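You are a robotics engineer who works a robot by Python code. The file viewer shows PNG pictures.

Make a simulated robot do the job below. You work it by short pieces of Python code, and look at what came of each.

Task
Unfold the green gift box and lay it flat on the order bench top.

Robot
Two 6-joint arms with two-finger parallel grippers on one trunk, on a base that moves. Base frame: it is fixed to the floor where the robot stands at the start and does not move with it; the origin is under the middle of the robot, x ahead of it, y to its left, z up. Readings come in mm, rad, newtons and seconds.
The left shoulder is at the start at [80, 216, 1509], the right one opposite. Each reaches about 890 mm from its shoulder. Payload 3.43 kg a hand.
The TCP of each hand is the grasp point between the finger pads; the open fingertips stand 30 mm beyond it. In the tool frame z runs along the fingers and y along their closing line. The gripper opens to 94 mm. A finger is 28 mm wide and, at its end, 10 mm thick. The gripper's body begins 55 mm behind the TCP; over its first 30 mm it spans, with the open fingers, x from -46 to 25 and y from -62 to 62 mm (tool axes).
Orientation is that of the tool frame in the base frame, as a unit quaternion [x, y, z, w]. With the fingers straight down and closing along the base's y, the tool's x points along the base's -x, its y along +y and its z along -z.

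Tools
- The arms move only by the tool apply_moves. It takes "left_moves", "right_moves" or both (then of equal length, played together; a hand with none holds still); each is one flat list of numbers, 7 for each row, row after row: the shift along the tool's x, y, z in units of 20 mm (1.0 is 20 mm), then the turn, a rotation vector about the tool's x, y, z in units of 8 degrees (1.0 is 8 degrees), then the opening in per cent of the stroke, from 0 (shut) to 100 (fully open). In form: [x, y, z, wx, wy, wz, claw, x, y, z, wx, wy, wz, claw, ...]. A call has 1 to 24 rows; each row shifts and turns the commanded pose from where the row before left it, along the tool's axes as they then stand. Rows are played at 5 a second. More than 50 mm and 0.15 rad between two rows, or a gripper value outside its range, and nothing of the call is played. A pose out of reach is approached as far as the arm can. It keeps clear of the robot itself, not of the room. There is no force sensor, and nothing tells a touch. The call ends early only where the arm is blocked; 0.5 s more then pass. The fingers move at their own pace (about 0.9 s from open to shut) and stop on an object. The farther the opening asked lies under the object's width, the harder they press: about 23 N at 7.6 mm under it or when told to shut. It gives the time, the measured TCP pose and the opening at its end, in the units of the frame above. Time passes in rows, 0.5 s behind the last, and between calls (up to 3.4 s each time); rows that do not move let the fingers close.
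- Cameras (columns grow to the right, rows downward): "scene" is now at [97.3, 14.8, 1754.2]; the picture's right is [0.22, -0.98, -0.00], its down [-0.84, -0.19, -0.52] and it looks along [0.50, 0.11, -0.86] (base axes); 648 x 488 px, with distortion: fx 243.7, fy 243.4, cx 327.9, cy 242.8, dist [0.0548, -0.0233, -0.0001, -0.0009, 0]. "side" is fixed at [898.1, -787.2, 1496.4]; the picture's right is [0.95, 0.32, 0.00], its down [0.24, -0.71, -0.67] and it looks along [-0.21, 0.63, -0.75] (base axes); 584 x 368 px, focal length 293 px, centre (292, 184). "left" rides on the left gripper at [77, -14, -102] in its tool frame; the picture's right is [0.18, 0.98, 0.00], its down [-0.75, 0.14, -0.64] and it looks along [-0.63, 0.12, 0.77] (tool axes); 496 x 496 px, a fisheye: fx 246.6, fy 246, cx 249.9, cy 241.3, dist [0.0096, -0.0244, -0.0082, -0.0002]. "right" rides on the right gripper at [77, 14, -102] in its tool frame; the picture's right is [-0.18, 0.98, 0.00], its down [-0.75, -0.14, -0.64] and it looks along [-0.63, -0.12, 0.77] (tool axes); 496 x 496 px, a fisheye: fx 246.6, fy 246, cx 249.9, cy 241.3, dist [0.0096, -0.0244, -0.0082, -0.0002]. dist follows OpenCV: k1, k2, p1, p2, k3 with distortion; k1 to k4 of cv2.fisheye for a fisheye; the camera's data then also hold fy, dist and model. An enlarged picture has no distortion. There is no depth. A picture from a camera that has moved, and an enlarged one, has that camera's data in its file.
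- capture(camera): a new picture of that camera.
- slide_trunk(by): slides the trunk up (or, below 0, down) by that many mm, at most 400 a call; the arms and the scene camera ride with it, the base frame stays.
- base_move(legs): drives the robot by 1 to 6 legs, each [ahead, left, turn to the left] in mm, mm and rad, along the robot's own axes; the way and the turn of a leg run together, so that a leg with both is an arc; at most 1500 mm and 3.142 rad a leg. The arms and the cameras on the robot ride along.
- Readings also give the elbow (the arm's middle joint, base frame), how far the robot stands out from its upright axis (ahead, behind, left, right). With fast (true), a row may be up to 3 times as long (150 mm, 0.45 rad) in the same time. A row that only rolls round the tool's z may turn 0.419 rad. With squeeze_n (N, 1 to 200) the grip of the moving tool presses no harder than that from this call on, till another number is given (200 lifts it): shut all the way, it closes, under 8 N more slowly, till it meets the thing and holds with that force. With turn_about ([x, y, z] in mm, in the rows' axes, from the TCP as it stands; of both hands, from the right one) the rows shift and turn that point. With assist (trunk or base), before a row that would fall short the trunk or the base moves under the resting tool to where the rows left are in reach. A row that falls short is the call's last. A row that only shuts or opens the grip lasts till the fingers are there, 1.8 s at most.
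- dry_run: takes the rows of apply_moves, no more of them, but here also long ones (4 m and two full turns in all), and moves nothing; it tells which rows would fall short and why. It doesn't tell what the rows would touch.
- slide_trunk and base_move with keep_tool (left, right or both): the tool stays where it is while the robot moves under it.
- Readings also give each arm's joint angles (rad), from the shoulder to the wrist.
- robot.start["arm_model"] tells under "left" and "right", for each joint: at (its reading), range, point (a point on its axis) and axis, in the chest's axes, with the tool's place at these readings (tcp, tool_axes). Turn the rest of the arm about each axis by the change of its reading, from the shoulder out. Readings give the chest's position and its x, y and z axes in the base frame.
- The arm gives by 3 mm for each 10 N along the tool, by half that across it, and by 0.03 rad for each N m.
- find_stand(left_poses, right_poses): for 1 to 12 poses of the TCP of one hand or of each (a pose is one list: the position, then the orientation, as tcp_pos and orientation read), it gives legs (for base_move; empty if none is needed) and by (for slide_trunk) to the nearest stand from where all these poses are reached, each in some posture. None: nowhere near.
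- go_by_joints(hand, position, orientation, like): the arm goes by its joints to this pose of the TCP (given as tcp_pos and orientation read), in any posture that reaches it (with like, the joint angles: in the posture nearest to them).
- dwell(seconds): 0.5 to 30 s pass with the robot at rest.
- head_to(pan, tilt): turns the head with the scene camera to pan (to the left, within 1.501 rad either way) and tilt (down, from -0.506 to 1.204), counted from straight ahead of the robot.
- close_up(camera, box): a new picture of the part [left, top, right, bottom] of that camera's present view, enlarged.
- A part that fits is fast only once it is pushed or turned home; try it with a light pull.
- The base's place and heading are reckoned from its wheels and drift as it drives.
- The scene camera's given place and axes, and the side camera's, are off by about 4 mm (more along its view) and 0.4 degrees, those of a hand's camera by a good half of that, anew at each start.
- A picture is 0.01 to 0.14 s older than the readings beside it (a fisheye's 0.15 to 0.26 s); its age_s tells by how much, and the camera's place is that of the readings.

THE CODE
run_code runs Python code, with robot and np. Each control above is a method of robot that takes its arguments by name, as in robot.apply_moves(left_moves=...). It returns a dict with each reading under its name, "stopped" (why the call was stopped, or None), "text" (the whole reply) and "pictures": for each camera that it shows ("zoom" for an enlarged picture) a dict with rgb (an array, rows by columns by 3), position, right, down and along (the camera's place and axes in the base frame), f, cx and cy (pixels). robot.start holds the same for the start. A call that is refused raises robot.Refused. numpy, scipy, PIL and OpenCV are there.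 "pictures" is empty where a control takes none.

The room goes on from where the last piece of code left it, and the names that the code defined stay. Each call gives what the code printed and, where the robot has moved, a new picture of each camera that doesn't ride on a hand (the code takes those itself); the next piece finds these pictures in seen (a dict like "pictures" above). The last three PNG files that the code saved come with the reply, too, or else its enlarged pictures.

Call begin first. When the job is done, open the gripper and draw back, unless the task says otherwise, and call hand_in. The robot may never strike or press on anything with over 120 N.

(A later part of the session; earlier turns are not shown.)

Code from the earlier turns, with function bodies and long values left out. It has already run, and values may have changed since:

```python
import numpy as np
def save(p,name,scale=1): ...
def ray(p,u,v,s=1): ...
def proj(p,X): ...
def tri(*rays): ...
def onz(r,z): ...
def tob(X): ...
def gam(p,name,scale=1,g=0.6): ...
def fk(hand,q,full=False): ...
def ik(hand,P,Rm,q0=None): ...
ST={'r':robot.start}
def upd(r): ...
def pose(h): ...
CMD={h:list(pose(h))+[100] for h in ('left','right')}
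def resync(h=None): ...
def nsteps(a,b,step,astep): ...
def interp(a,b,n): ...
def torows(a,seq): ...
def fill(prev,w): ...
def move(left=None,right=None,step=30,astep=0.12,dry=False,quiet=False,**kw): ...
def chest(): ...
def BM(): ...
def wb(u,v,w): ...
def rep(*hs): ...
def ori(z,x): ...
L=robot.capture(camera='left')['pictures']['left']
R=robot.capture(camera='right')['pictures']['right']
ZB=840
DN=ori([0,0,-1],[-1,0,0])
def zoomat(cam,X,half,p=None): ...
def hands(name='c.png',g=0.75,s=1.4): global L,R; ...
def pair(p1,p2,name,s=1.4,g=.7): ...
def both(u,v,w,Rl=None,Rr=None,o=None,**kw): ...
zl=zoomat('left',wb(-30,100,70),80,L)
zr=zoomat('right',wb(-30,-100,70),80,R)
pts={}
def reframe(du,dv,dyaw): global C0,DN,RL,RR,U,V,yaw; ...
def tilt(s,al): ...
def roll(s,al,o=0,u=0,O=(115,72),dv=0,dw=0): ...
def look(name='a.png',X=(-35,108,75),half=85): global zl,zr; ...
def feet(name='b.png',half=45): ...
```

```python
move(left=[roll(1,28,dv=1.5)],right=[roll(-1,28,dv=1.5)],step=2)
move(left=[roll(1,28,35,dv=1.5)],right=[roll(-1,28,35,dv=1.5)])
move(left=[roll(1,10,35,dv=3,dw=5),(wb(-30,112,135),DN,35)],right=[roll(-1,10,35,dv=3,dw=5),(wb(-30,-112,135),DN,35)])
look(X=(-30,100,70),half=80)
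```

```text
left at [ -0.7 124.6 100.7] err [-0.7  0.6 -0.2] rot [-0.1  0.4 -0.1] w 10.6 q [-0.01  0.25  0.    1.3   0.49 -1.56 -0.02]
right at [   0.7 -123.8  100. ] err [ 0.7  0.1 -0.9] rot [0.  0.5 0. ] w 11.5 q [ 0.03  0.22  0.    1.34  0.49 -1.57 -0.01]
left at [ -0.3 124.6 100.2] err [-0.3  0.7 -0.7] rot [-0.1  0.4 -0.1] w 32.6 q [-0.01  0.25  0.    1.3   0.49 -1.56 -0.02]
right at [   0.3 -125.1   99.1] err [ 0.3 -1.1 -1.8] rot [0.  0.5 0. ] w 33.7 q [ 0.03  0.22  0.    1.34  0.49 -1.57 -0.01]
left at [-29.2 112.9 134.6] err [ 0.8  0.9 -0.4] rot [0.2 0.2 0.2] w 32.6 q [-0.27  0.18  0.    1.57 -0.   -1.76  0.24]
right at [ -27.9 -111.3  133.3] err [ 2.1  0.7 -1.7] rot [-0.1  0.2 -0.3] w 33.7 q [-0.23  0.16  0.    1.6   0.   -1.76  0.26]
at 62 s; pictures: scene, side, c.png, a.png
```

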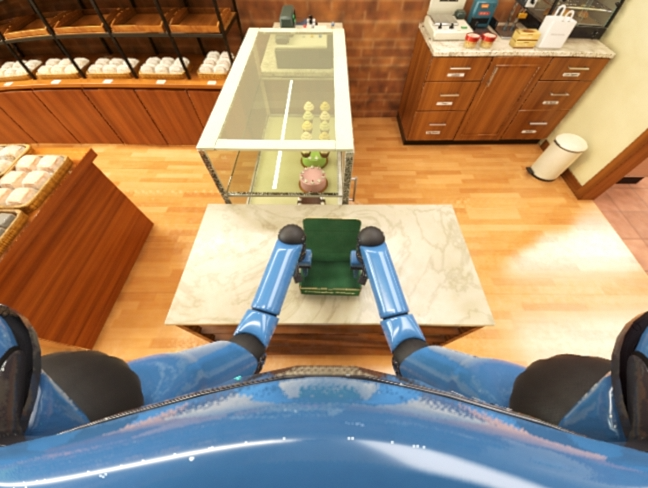

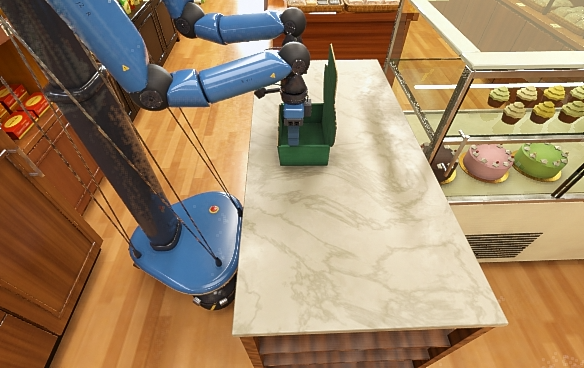

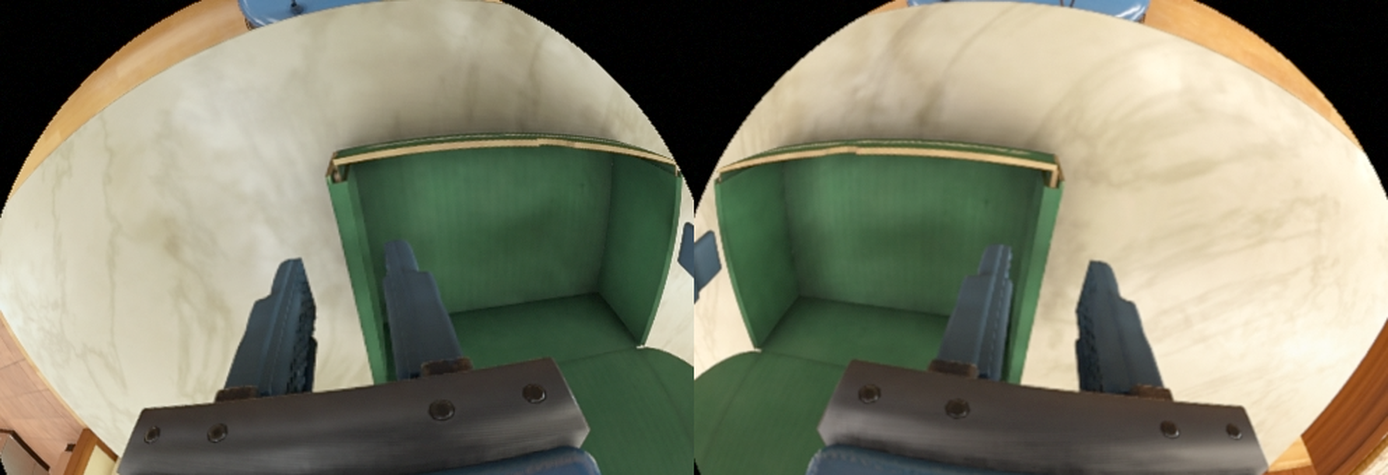

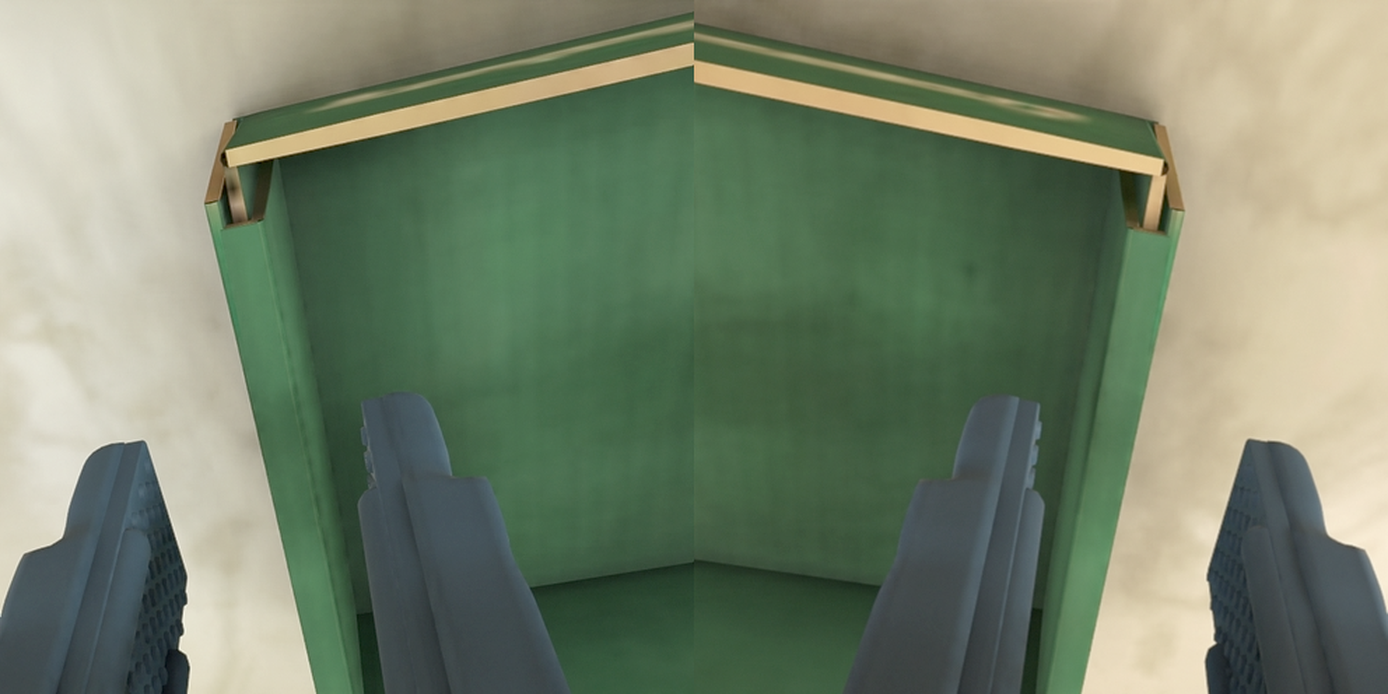

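```python
for n,z_,p_,h in [('FR',zr,(205,204),79),('R2',zr,(311,692),79),('FL',zl,(1184-694,210),79),('L2',zl,(1086-694,692),79),('sR',zr,(262,221),79),('sL',zl,(1127-694,227),79),('fwR in',zr,(262,161),78),('fwL in',zl,(1127-694,169),78),('fwR out',zr,(258,144),78)]:
    pts[n]=tob(onz(ray(z_,*p_,1.4),ZB+h));print(n,pts[n])
def tipat(u,v,w,Rm,o=0): return (wb(u,v,w)-30*Rm[:,2],Rm,o)
TL=tilt(1,22)
lw=[tipat(-10,20,105,TL),tipat(-5,-45,60,TL),tipat(-5,-55,12,TL)]
rw=[(wb(-5,-150,130),tilt(-1,5),100)]
move(left=lw,dry=True)
move(right=rw)
```

```text
FR [ -71.2 -115.3   79. ]
R2 [  39.9 -115.9   79. ]
FL [-70.4 115.4  79. ]
L2 [ 40.3 116.7  79. ]
sR [ -66.8 -106.7   79. ]
sL [-66.1 106.6  79. ]
fwR in [ -75.4 -104.9   78. ]
fwL in [-74.4 105.   78. ]
fwR out [ -77.9 -105.1   78. ]
left 9 rows worst 0.0 qend [-0.42  0.39  0.    0.92  0.38 -1.18  0.27] maxjump 0.14
right at [  -3.3 -150.6  129.4] err [ 1.7 -0.6 -0.6] rot [ 0.   0.2 -0.4] w 94.3 q [-0.09  0.2   0.    1.53  0.09 -1.72  0.13]
at 64 s; pictures: scene, side
```

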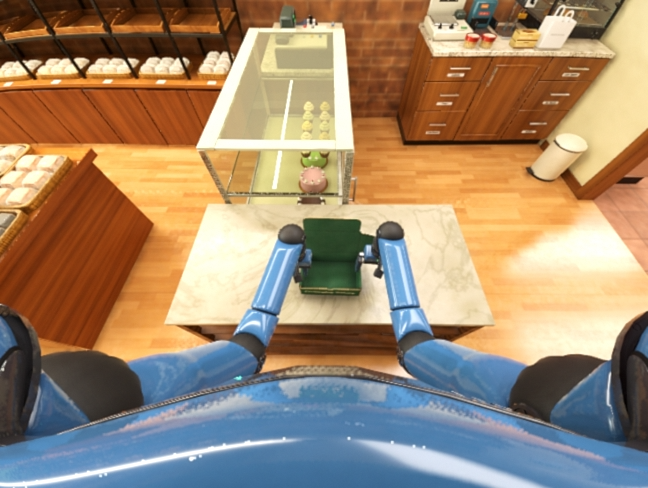

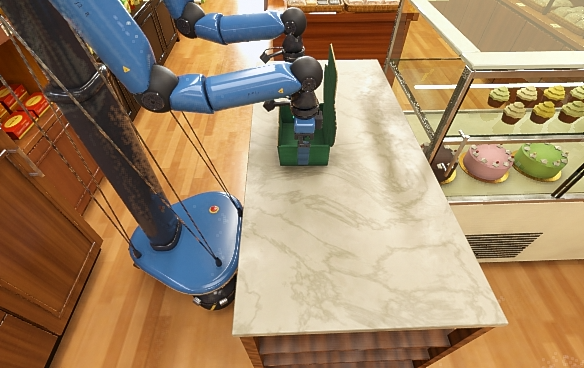

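```python
reframe(3.7,0.2,0.2)
TL=tilt(1,22);TR=tilt(-1,4)
move(left=[tipat(-10,20,105,TL),tipat(0,-45,60,TL),tipat(0,-55,12,TL)],step=20)
for w in (5,1,-3):
    move(left=[tipat(0,-55,w,TL)],step=3)
def padR(v,w,u=0,Rm=None):
    # right hand, +v finger's pad tip edge at (u,v,w)
    Rm=TR if Rm is None else Rm
    return (wb(u,v,w)-30*Rm[:,2]-47*Rm[:,1],Rm,100)
move(right=[padR(-97,95),padR(-97,63),padR(-102,63)],step=10)
hands()
def footR(half=70):
    global L
    L=robot.capture(camera='left')['pictures']['left']
    return zoomat('left',wb(-40,-103,30),half,L)
f0=footR();gam(f0,'a.png',1.6,.55)
```

```text
left at [ -0.2 -43.3  38.8] err [-0.2  0.5 -1. ] rot [0.1 0.6 0.2] w 0.0 q [-0.41  0.43  0.    0.86  0.39 -1.17  0.26]
left at [ -0.3 -42.5  34.1] err [-0.3  1.3  1.3] rot [-0.   0.3  0.1] w 0.0 q [-0.41  0.44  0.    0.82  0.39 -1.14  0.25]
left at [  1.1 -42.5  32.2] err [1.1 1.2 3.4] rot [0.  0.2 0. ] w 0.0 q [-0.41  0.45  0.    0.8   0.39 -1.13  0.24]
left at [  0.1 -43.1  33.7] err [0.1 0.6 8.9] rot [-0.2  0.1  0.2] w 0.0 q [-0.41  0.46  0.    0.78  0.4  -1.12  0.24]
right at [  -1.2 -151.6   88. ] err [-1.2 -0.7 -1.6] rot [ 0.2  0.2 -0.2] w 94.3 q [-0.09  0.24  0.    1.35  0.08 -1.58  0.12]
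at 71 s; pictures: scene, side, c.png, a.png
```

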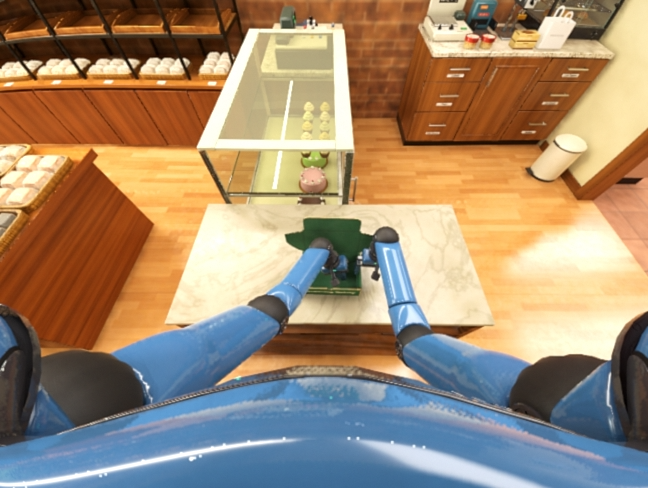

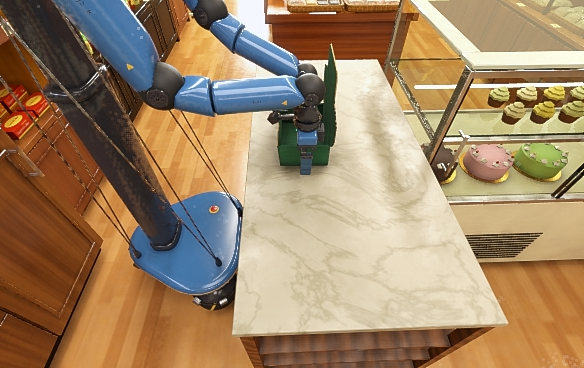

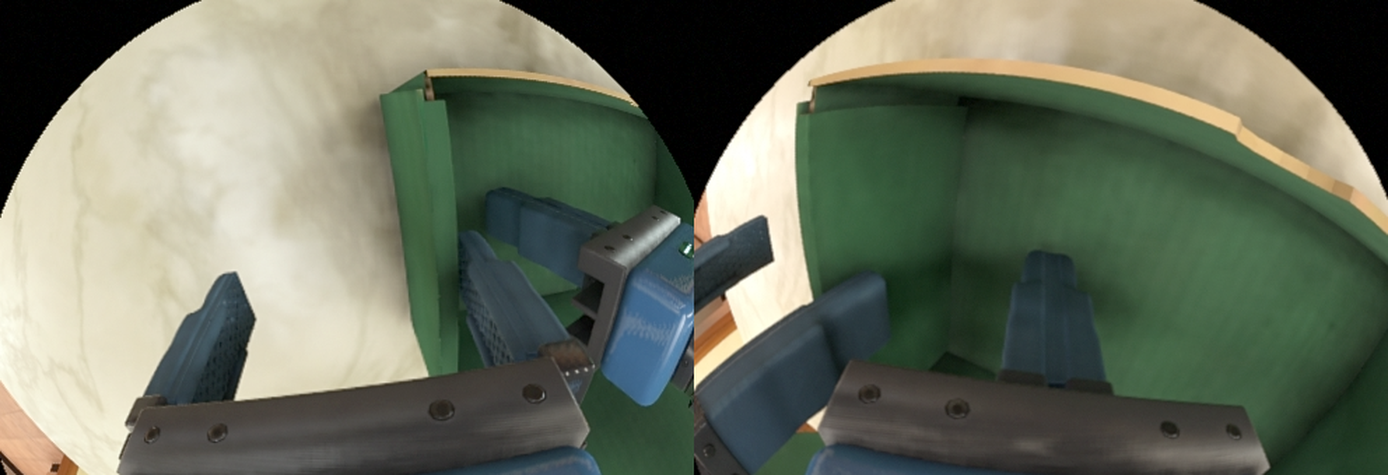

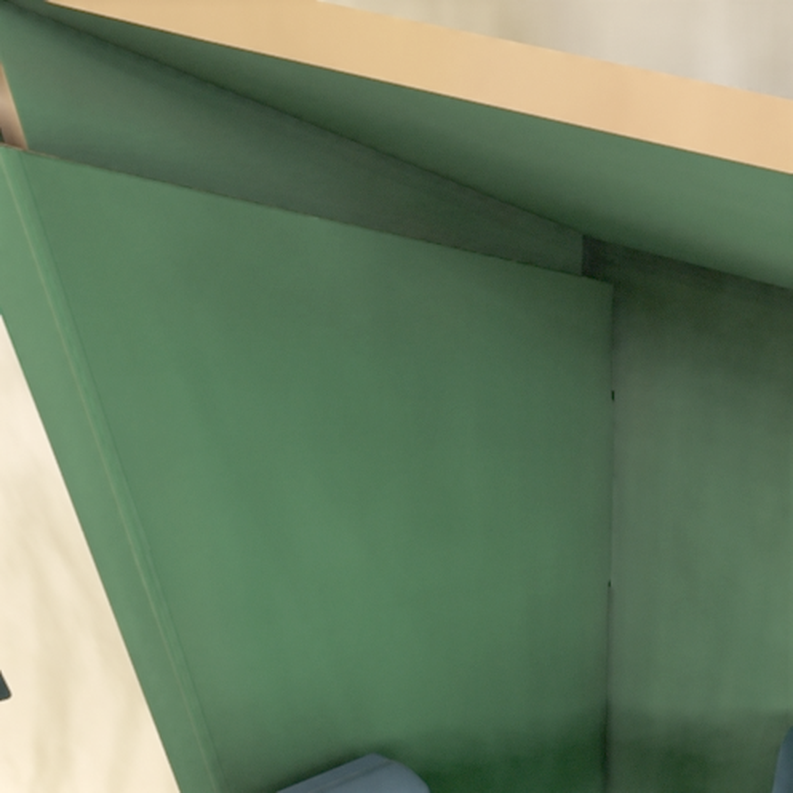

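```python
move(left=[tipat(0,-55,-6,TL)],step=3)
move(left=[tipat(0,-52,-6,TL)],right=[padR(-110,63)],step=2)
fs=[footR()]
for w in (66,69,72):
    move(left=[tipat(0,-52,-6,TL)],right=[padR(-110.5,w)],step=1.5)
    fs.append(footR())
gam({'rgb':np.vstack([np.hstack([fs[0]['rgb'],fs[1]['rgb']]),np.hstack([fs[2]['rgb'],fs[3]['rgb']])])},'a.png',1.3,.55)
hands()
```

```text
left at [  0.1 -43.1  33.3] err [ 0.1  0.6 11.5] rot [-0.2  0.   0.1] w 0.0 q [-0.41  0.46  0.    0.77  0.4  -1.12  0.23]
left at [  0.2 -42.8  33.2] err [ 0.2 -2.1 11.4] rot [-0.9  0.3  0.2] w 0.0 q [-0.4   0.46  0.    0.77  0.41 -1.12  0.22]
right at [  -1.  -154.6   88.6] err [-1.   4.4 -1. ] rot [ 0.5  0.3 -0.2] w 94.4 q [-0.08  0.23  0.    1.35  0.08 -1.58  0.1 ]
left at [  0.9 -43.6  30.7] err [ 0.9 -2.8  8.9] rot [-1.   0.3 -0.1] w 0.0 q [-0.4   0.46  0.    0.77  0.42 -1.12  0.22]
right at [  -1.1 -155.6   90.2] err [-1.1  3.9 -2.4] rot [ 0.2  0.2 -0.3] w 94.3 q [-0.08  0.23  0.    1.36  0.08 -1.59  0.11]
left at [  1.  -43.9  30.7] err [ 1.  -3.1  8.9] rot [-0.9  0.2 -0.1] w 0.0 q [-0.4   0.46  0.    0.77  0.42 -1.12  0.22]
right at [  -1.2 -155.3   91.1] err [-1.2  4.2 -4.5] rot [ 0.1  0.4 -0.3] w 94.3 q [-0.08  0.23  0.    1.36  0.07 -1.59  0.11]
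left at [  1.  -43.9  30.7] err [ 1.  -3.1  8.9] rot [-0.9  0.2 -0.1] w 0.0 q [-0.4   0.46  0.    0.77  0.42 -1.12  0.22]
right at [  -1.6 -155.1   94.5] err [-1.6  4.4 -4.1] rot [ 0.1  0.4 -0.2] w 94.3 q [-0.08  0.23  0.    1.38  0.08 -1.61  0.11]
at 75 s; pictures: scene, side, a.png, c.png
```

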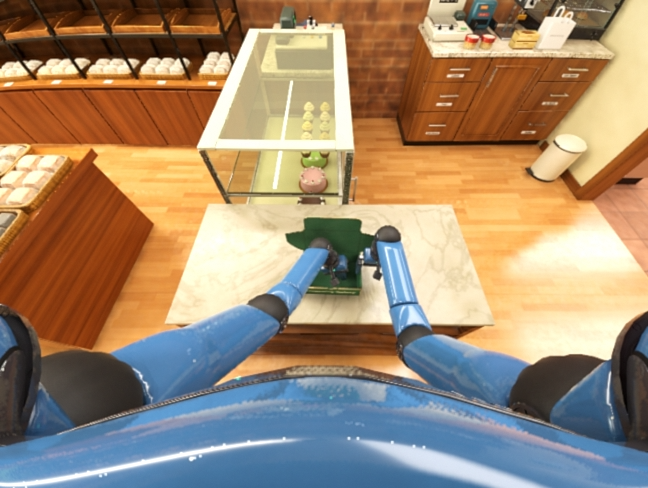

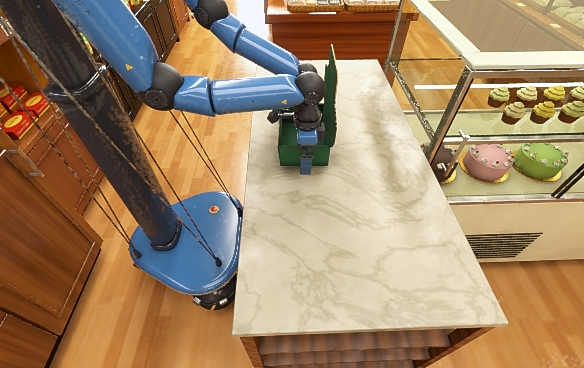

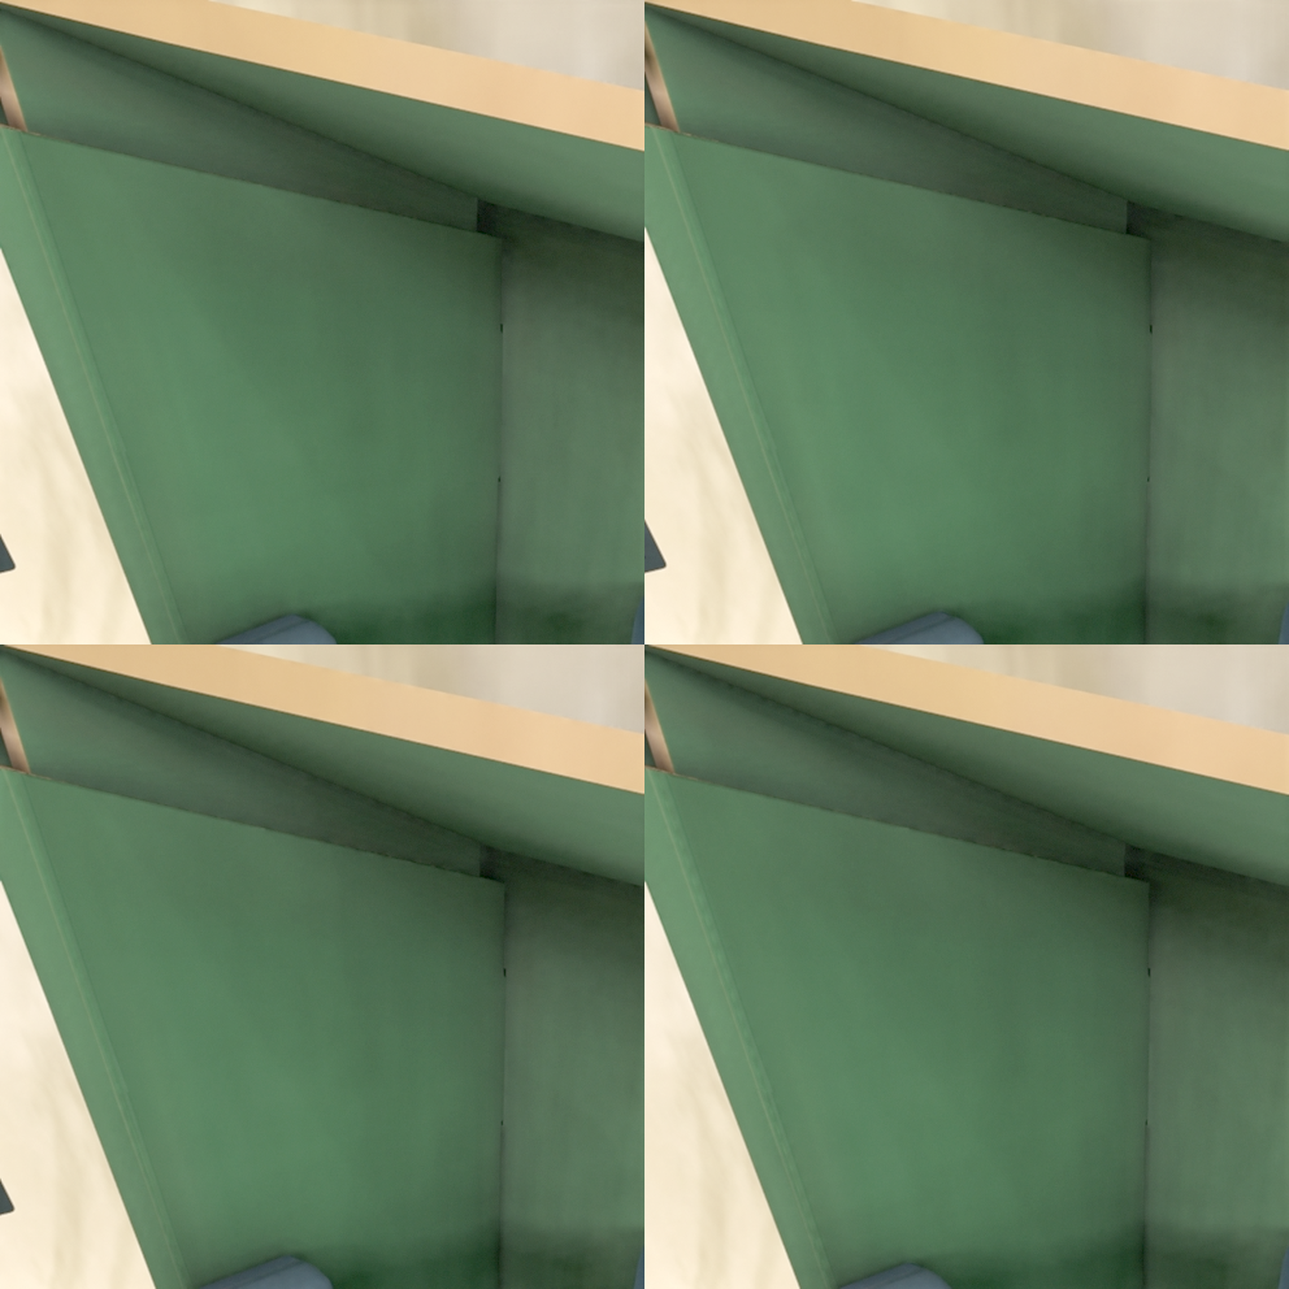

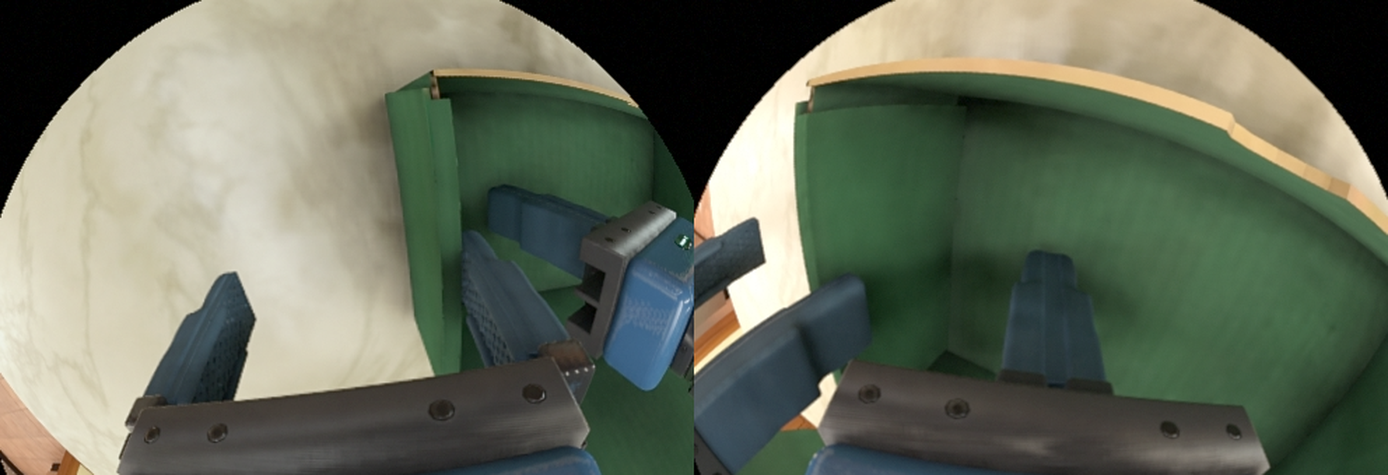

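```python
move(left=[tipat(0,-51,-10,TL)],right=[padR(-111,71)],step=2)
move(left=[tipat(0,-49,-10,TL)],right=[padR(-116,72)],step=2)
fs=[footR()]
for w in (75,78,80):
    move(left=[tipat(0,-49,-10,TL)],right=[padR(-116.5,w)],step=1.5)
    fs.append(footR())
gam({'rgb':np.vstack([np.hstack([fs[0]['rgb'],fs[1]['rgb']]),np.hstack([fs[2]['rgb'],fs[3]['rgb']])])},'a.png',1.3,.55)
hands()
```

```text
clock: 75.5
left_tcp_pos: [703.2, -80.3, 870.5]
left_orientation: [-0.162, 0.966, -0.197, 0.031]
left_width: 0.0
left_joint angles: [-0.401, 0.468, 0.0, 0.752, 0.421, -1.108, 0.213]
left_elbow: [393.5, 8.1, 1204.5]
right_tcp_pos: [736.8, -186.8, 935.0]
right_orientation: [-0.162, 0.986, 0.038, -0.007]
right_width: 94.3
right_joint angles: [-0.079, 0.23, 0.0, 1.374, 0.077, -1.6, 0.108]
right_elbow: [453.5, -335.1, 1166.4]
left joints allow a turn about the tool's z of: [3.142, -2.793]
right joints allow a turn about the tool's z of: [2.793, -2.967]
trunk travel left (down, up): [-840.0, 0.0]
robot x, y, heading: [192.5, -211.8, 0.349]
stands out: [569.0, 377.0, 367.0, 379.0]
chest position: [193.9, -210.9, 1509.2]
chest axes: [[0.9381, 0.3463, 0.0033], [-0.3463, 0.9381, -0.0011], [-0.0035, -0.0001, 1.0]]
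head pan, tilt: [0.0, 1.0]
left at [  1.1 -43.7  30.5] err [ 1.1 -3.9 12.7] rot [-1.   0.2 -0.1] w 0.0 q [-0.4   0.47  0.    0.75  0.42 -1.11  0.21]
right at [  -1.9 -155.3   95. ] err [-1.9  4.7 -2.6] rot [ 0.4  0.1 -0.4] w 94.3 q [-0.08  0.23  0.    1.37  0.08 -1.6   0.11]
clock: 76.3
left_tcp_pos: [703.2, -80.1, 870.4]
left_orientation: [-0.162, 0.965, -0.203, 0.034]
left_width: 0.0
left_joint angles: [-0.4, 0.463, 0.0, 0.763, 0.431, -1.108, 0.206]
left_elbow: [394.8, 8.0, 1202.1]
right_tcp_pos: [737.4, -187.8, 934.6]
right_orientation: [-0.164, 0.986, 0.041, -0.008]
right_width: 94.4
right_joint angles: [-0.073, 0.229, 0.0, 1.377, 0.082, -1.602, 0.103]
right_elbow: [455.4, -334.6, 1161.1]
left joints allow a turn about the tool's z of: [3.142, -2.793]
right joints allow a turn about the tool's z of: [2.793, -2.967]
trunk travel left (down, up): [-840.0, 0.0]
robot x, y, heading: [192.5, -211.7, 0.349]
stands out: [569.0, 377.0, 367.0, 379.0]
chest position: [195.0, -209.7, 1508.3]
chest axes: [[0.9381, 0.3464, 0.0025], [-0.3464, 0.9381, -0.0016], [-0.0029, 0.0006, 1.0]]
head pan, tilt: [0.0, 1.0]
left at [  1.1 -43.5  30.4] err [ 1.1 -5.7 12.6] rot [-1.8  0.   0. ] w 0.0 q [-0.4   0.46  0.    0.76  0.43 -1.11  0.21]
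right at [  -1.7 -156.5   94.6] err [-1.7  8.5 -4. ] rot [ 0.8  0.1 -0.2] w 94.4 q [-0.07  0.23  0.    1.38  0.08 -1.6   0.1 ]
clock: 77.1
left_tcp_pos: [704.6, -79.4, 870.8]
left_orientation: [-0.16, 0.965, -0.204, 0.033]
left_width: 0.0
left_joint angles: [-0.398, 0.463, 0.0, 0.761, 0.435, -1.108, 0.201]
left_elbow: [394.8, 8.0, 1202.1]
right_tcp_pos: [739.0, -187.3, 934.9]
right_orientation: [-0.161, 0.986, 0.039, -0.008]
right_width: 94.4
right_joint angles: [-0.075, 0.227, 0.0, 1.382, 0.079, -1.606, 0.106]
right_elbow: [455.4, -334.6, 1161.1]
left joints allow a turn about the tool's z of: [3.142, -2.793]
right joints allow a turn about the tool's z of: [2.793, -2.967]
trunk travel left (down, up): [-840.0, 0.0]
robot x, y, heading: [192.5, -211.8, 0.349]
stands out: [570.0, 377.0, 367.0, 379.0]
chest position: [195.2, -210.5, 1507.8]
chest axes: [[0.9382, 0.3462, 0.0018], [-0.3462, 0.9382, -0.0012], [-0.0021, 0.0005, 1.0]]
head pan, tilt: [0.0, 1.0]
left at [  2.7 -43.3  30.8] err [ 2.7 -5.5 13. ] rot [-1.9  0.1 -0.2] w 0.0 q [-0.4   0.46  0.    0.76  0.44 -1.11  0.2 ]
right at [  -0.  -156.5   94.9] err [-0.   9.  -6.7] rot [ 0.6  0.2 -0.5] w 94.4 q [-0.08  0.23  0.    1.38  0.08 -1.61  0.11]
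clock: 77.9
left_tcp_pos: [704.7, -79.5, 870.8]
left_orientation: [-0.161, 0.965, -0.204, 0.034]
left_width: 0.0
left_joint angles: [-0.398, 0.463, 0.0, 0.761, 0.436, -1.107, 0.201]
left_elbow: [394.8, 8.0, 1202.1]
right_tcp_pos: [738.7, -189.7, 938.6]
right_orientation: [-0.162, 0.986, 0.039, -0.008]
right_width: 94.4
right_joint angles: [-0.073, 0.227, 0.0, 1.395, 0.079, -1.618, 0.105]
right_elbow: [455.4, -334.6, 1161.1]
left joints allow a turn about the tool's z of: [3.142, -2.793]
right joints allow a turn about the tool's z of: [2.793, -2.967]
trunk travel left (down, up): [-840.0, 0.0]
robot x, y, heading: [192.5, -211.8, 0.349]
stands out: [570.0, 377.0, 367.0, 379.0]
chest position: [195.0, -210.7, 1507.9]
chest axes: [[0.9382, 0.3462, 0.0019], [-0.3462, 0.9382, -0.0012], [-0.0022, 0.0005, 1.0]]
head pan, tilt: [0.0, 1.0]
left at [  2.8 -43.4  30.8] err [ 2.8 -5.6 13. ] rot [-1.9  0.  -0.1] w 0.0 q [-0.4   0.46  0.    0.76  0.44 -1.11  0.2 ]
right at [  -1.1 -158.7   98.6] err [-1.1  6.8 -6. ] rot [ 0.6  0.2 -0.4] w 94.4 q [-0.07  0.23  0.    1.4   0.08 -1.62  0.1 ]
clock: 78.5
left_tcp_pos: [704.7, -79.5, 870.8]
left_orientation: [-0.161, 0.965, -0.204, 0.034]
left_width: 0.0
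left_joint angles: [-0.4, 0.463, 0.0, 0.761, 0.436, -1.107, 0.201]
left_elbow: [394.8, 8.0, 1202.1]
right_tcp_pos: [737.3, -188.5, 941.4]
right_orientation: [-0.162, 0.986, 0.039, -0.008]
right_width: 94.4
right_joint angles: [-0.073, 0.225, 0.0, 1.4, 0.08, -1.621, 0.105]
right_elbow: [453.4, -336.7, 1164.7]
left joints allow a turn about the tool's z of: [3.142, -2.793]
right joints allow a turn about the tool's z of: [2.793, -2.967]
trunk travel left (down, up): [-840.0, 0.0]
robot x, y, heading: [192.5, -211.8, 0.349]
stands out: [570.0, 377.0, 367.0, 379.0]
chest position: [194.9, -210.5, 1507.9]
chest axes: [[0.9381, 0.3463, 0.0019], [-0.3463, 0.9381, -0.0013], [-0.0022, 0.0005, 1.0]]
head pan, tilt: [0.0, 1.0]
left at [  2.8 -43.4  30.8] err [ 2.8 -5.6 13. ] rot [-1.9  0.  -0.1] w 0.0 q [-0.4   0.46  0.    0.76  0.44 -1.11  0.2 ]
right at [  -2.  -157.1  101.4] err [-2.   8.4 -5.2] rot [ 0.6  0.2 -0.4] w 94.4 q [-0.07  0.22  0.    1.4   0.08 -1.62  0.1 ]
at 79 s; pictures: scene, side, a.png, c.png
```

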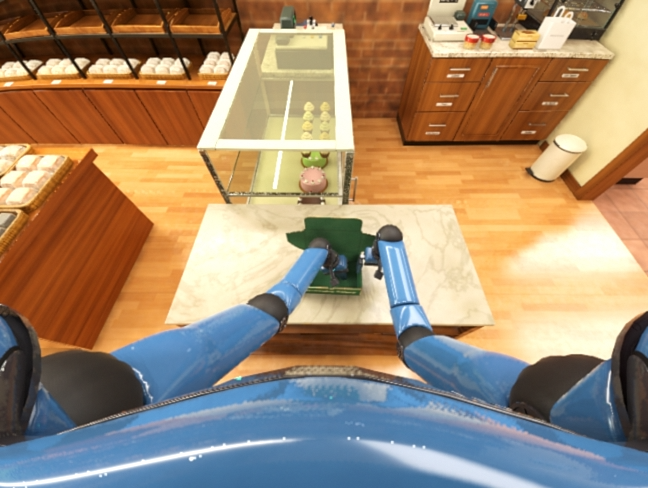

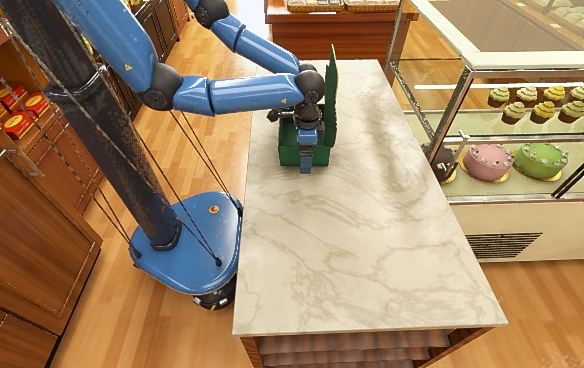

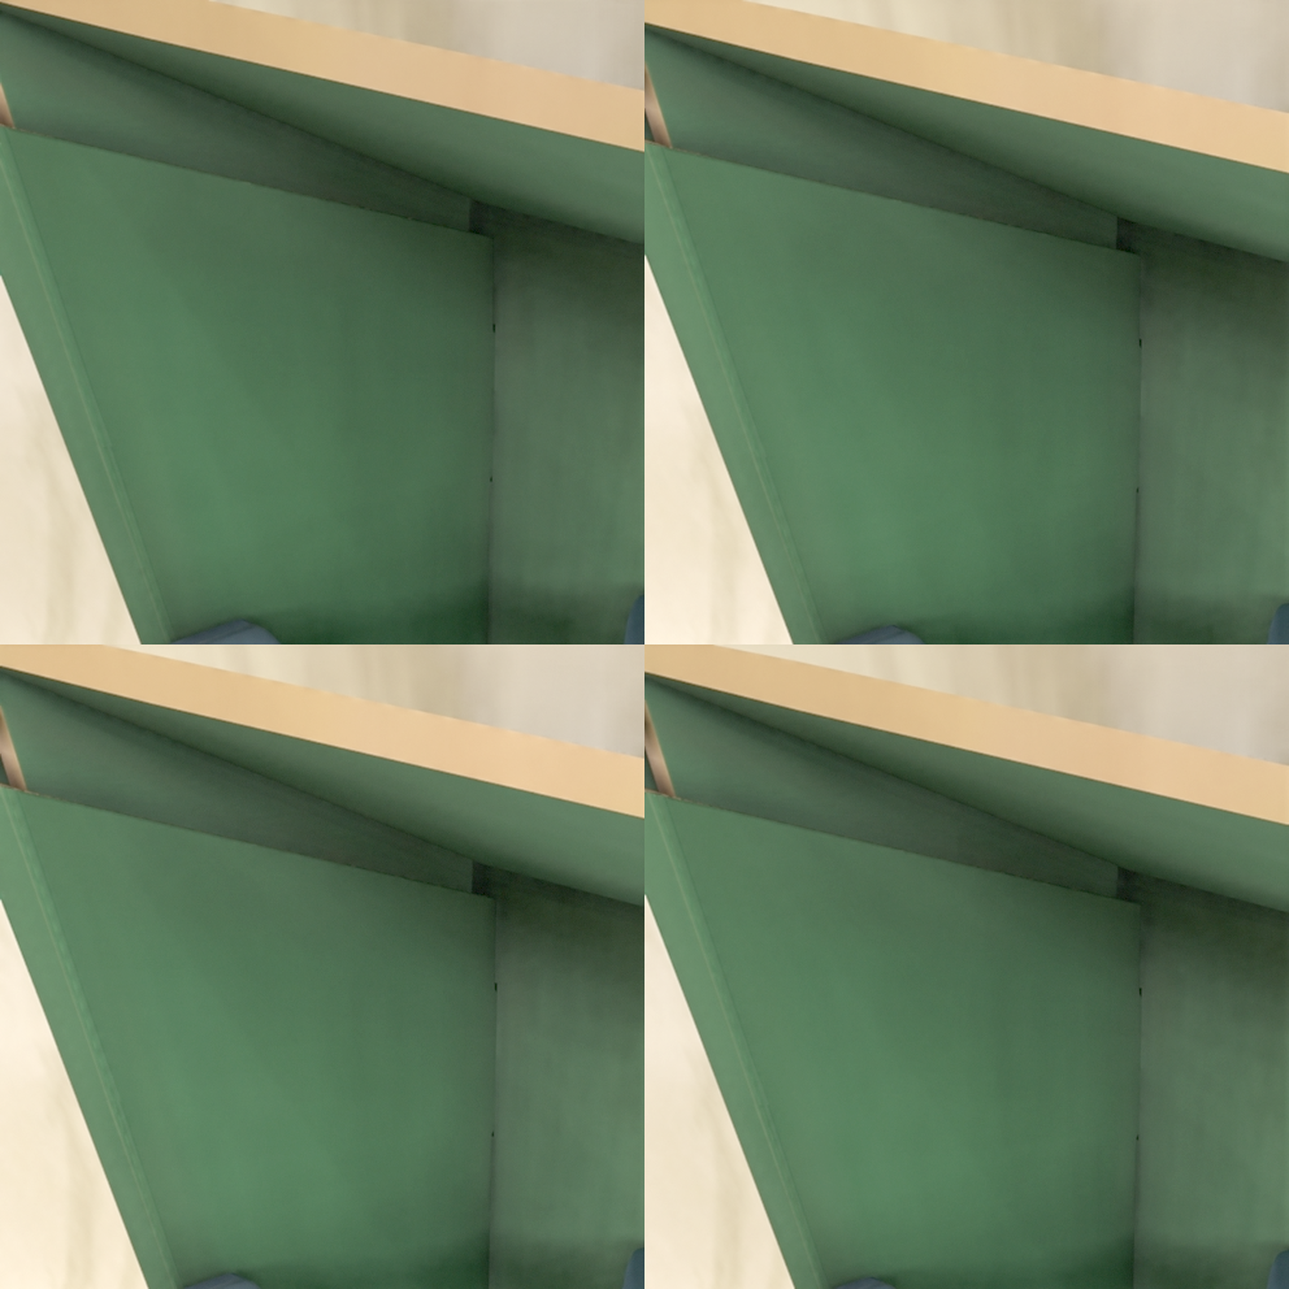

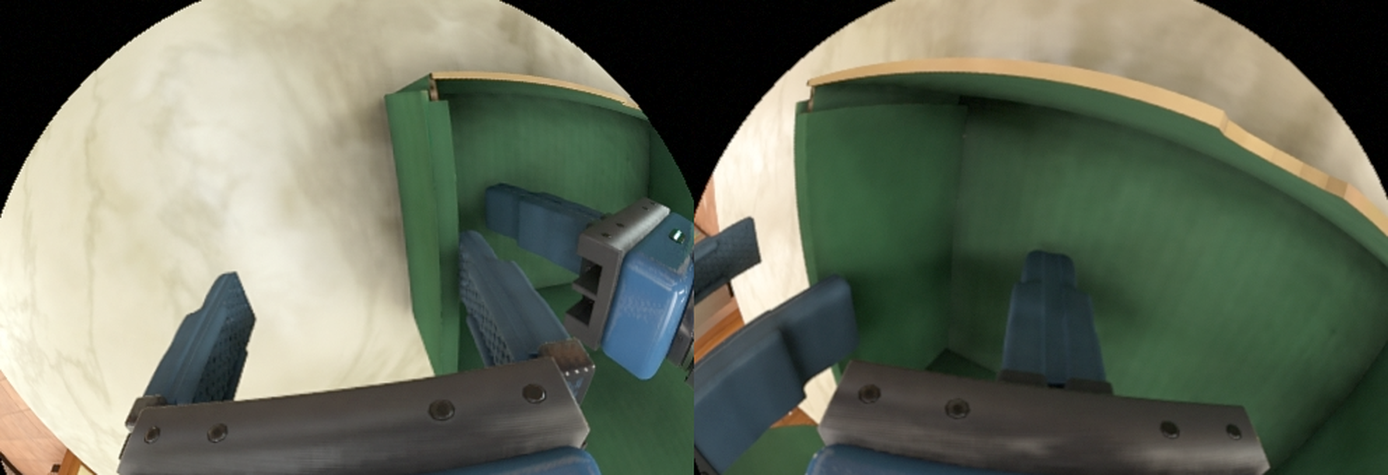

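```python
import inspect
_src_tol=12
def move(left=None,right=None,step=30,astep=0.12,dry=False,quiet=False,tol=18,**kw):
    ws={h:w for h,w in (('left',left),('right',right)) if w is not None}
    n=len(next(iter(ws.values())))
    cur={h:tuple(CMD[h]) for h in ws};seq={h:[] for h in ws}
    for i in range(n):
        nx={h:fill(cur[h],ws[h][i]) for h in ws}
        k=max(nsteps(cur[h],nx[h],step,astep) for h in ws)
        for h in ws: seq[h]+=interp(cur[h],nx[h],k)
        cur=nx
    N=len(next(iter(seq.values())))
    rows={h:torows(tuple(CMD[h]),seq[h]) for h in ws}
    c,Rc=chest();ok=True
    for h in ws:
        q=np.array(ST['r'][h+'_joint angles']);worst=0;qs=[q];wi=0
        for i,(P,Rm,_) in enumerate(seq[h]):
            q,e=ik(h,Rc.T@(P-c),Rc.T@Rm,q);qs.append(q)
            if e>worst: worst=e;wi=i
        qs=np.array(qs)
        if dry or worst>1.5: print(h,N,'rows; worst',round(worst,1),'at',wi,tob(seq[h][wi][0]),qs[wi+1].round(2),'qend',q.round(2),'maxjump',np.abs(np.diff(qs,axis=0)).max().round(2))
        if worst>1.5: ok=False
    if dry: return ok
    if not ok: raise RuntimeError('out of reach; not moved')
    for s in range(0,N,24):
        args={h+'_moves':[float(x) for row in rows[h][s:s+24] for x in row] for h in ws}
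        r=upd(robot.apply_moves(**args,**kw))
        for h in ws: CMD[h]=list(seq[h][min(s+24,N)-1])
        bad=r.get('stopped') or any(np.linalg.norm(pose(h)[0]-CMD[h][0])>tol for h in ws)
        if bad:
            print(r['text']);rep(*ws);raise RuntimeError('move fell short')
    if not quiet: rep(*ws)
    return True
move(left=[tipat(0,-54,-6,TL)],right=[padR(-106,75)],step=3)
move(left=[tipat(0,-54,0,TL)],right=[padR(-98,76)],step=3)
move(left=[tipat(0,-54,20,TL),tipat(-10,-20,110,TL)],right=[padR(-98,100),(wb(-30,-200,140),DN,0)])
move(left=[(wb(-30,200,140),DN,0)])
s1=zoomat('scene',wb(0,0,80),60);save(s1,'a.png',1.5)
for n,p_ in [('in corner',(502,240)),('fw floor',(502,205))]:
    print(n,tob(onz(ray(fs[0],*p_,1.3),ZB+3)))
```

```text
left at [  3.3 -45.2  32.1] err [ 3.3 -2.4 10.3] rot [-0.5 -0.1 -0. ] w 0.0 q [-0.41  0.46  0.    0.77  0.41 -1.12  0.22]
right at [   1.1 -156.9  100.3] err [ 1.1 -1.9 -1.3] rot [ 0.4  0.3 -0.3] w 94.3 q [-0.08  0.23  0.    1.39  0.08 -1.62  0.11]
left at [  1.6 -44.3  34.1] err [ 1.6 -1.5  6.3] rot [-0.5 -0.1 -0. ] w 0.0 q [-0.41  0.45  0.    0.8   0.4  -1.13  0.24]
right at [   0.7 -149.6  100.3] err [ 0.7 -2.7 -2.3] rot [ 0.4  0.3 -0.3] w 94.3 q [-0.1   0.23  0.    1.4   0.08 -1.62  0.13]
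left at [-10.8  -8.3 137.4] err [-0.8  0.4 -0.4] rot [0.2 0.4 0.1] w 0.0 q [-0.35  0.29  0.    1.39  0.36 -1.56  0.35]
right at [ -29.2 -201.5  137.9] err [ 0.8 -1.5 -2.1] rot [ 0.3  0.5 -0.3] w 0.0 q [-0.01  0.14  0.    1.64  0.   -1.78  0.04]
left at [-30.4 200.9 139.2] err [-0.4  0.9 -0.8] rot [-0.2  0.2  0.3] w 0.0 q [-0.05  0.16  0.    1.61  0.   -1.78  0.04]
in corner [ -68.8 -103.6    3. ]
fw floor [ -73.8 -103.6    3. ]
at 85 s; pictures: scene, side, a.png
```

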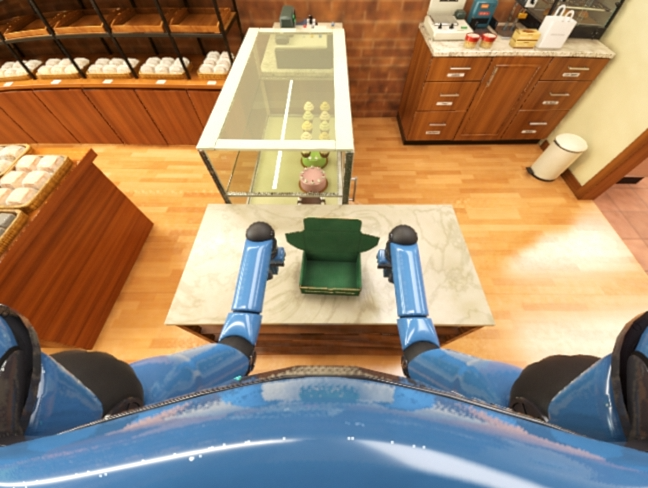

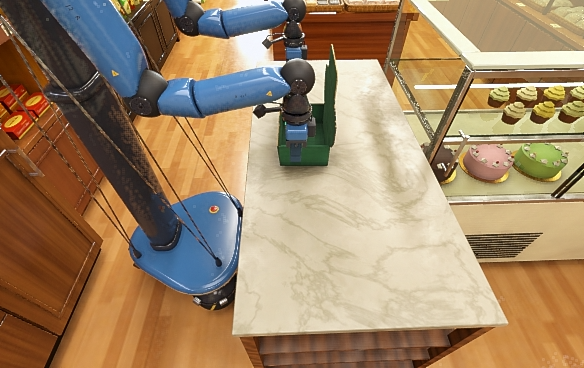

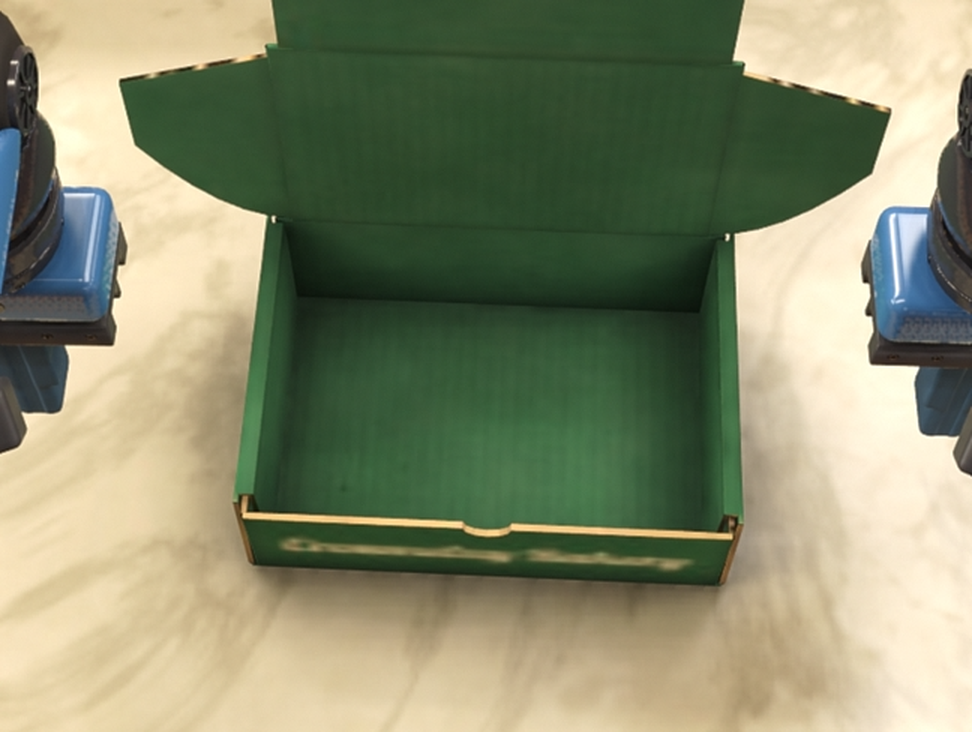

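```python
move(right=[(wb(-130,-330,140),DN,0)])
def fwd(b,x=-1):
    b=np.radians(b);return ori([np.sin(b),0,-np.cos(b)],[-1,0,0])
F45=fwd(40)
def sidez(box=[245,30,385,175]): return robot.close_up(camera='side',box=box)['pictures']['zoom']
move(left=[tipat(-10,120,170,F45),tipat(30,10,180,F45),tipat(58,10,180,F45)])
g0=sidez()
move(left=[tipat(75,10,180,F45)],step=4);g1=sidez()
move(left=[tipat(90,10,180,F45)],step=4);g2=sidez()
move(left=[tipat(45,10,180,F45)],step=6);g3=sidez()
def quad(ps,name,s=1.3,g=.7):
    gam({'rgb':np.vstack([np.hstack([ps[0]['rgb'],ps[1]['rgb']]),np.hstack([ps[2]['rgb'],ps[3]['rgb']])])},name,s,g)
quad([g0,g1,g2,g3],'a.png')
```

```text
right at [-130.7 -331.1  139.8] err [-0.7 -1.1 -0.2] rot [ 0.5  0.3 -0.2] w 0.0 q [ 0.39 -0.08  0.    1.89  0.   -1.82 -0.36]
left at [ 41.1  11.  202.7] err [ 2.4  1.  -0.3] rot [0.  0.6 0.3] w 0.0 q [-0.55  0.15  0.    1.68 -0.35 -1.23  0.55]
left at [ 56.9  11.4 203.1] err [1.2 1.4 0.1] rot [-0.   0.4  0. ] w 0.0 q [-0.53  0.19  0.    1.63 -0.34 -1.21  0.53]
left at [ 72.5  10.7 201.8] err [ 1.8  0.7 -1.2] rot [-0.   0.5  0.1] w 0.0 q [-0.51  0.22  0.    1.58 -0.33 -1.19  0.52]
left at [ 25.7   9.3 202.3] err [-0.  -0.7 -0.7] rot [-0.1  0.3 -0. ] w 0.0 q [-0.56  0.12  0.    1.72 -0.36 -1.24  0.56]
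at 94 s; pictures: scene, side, a.png
```

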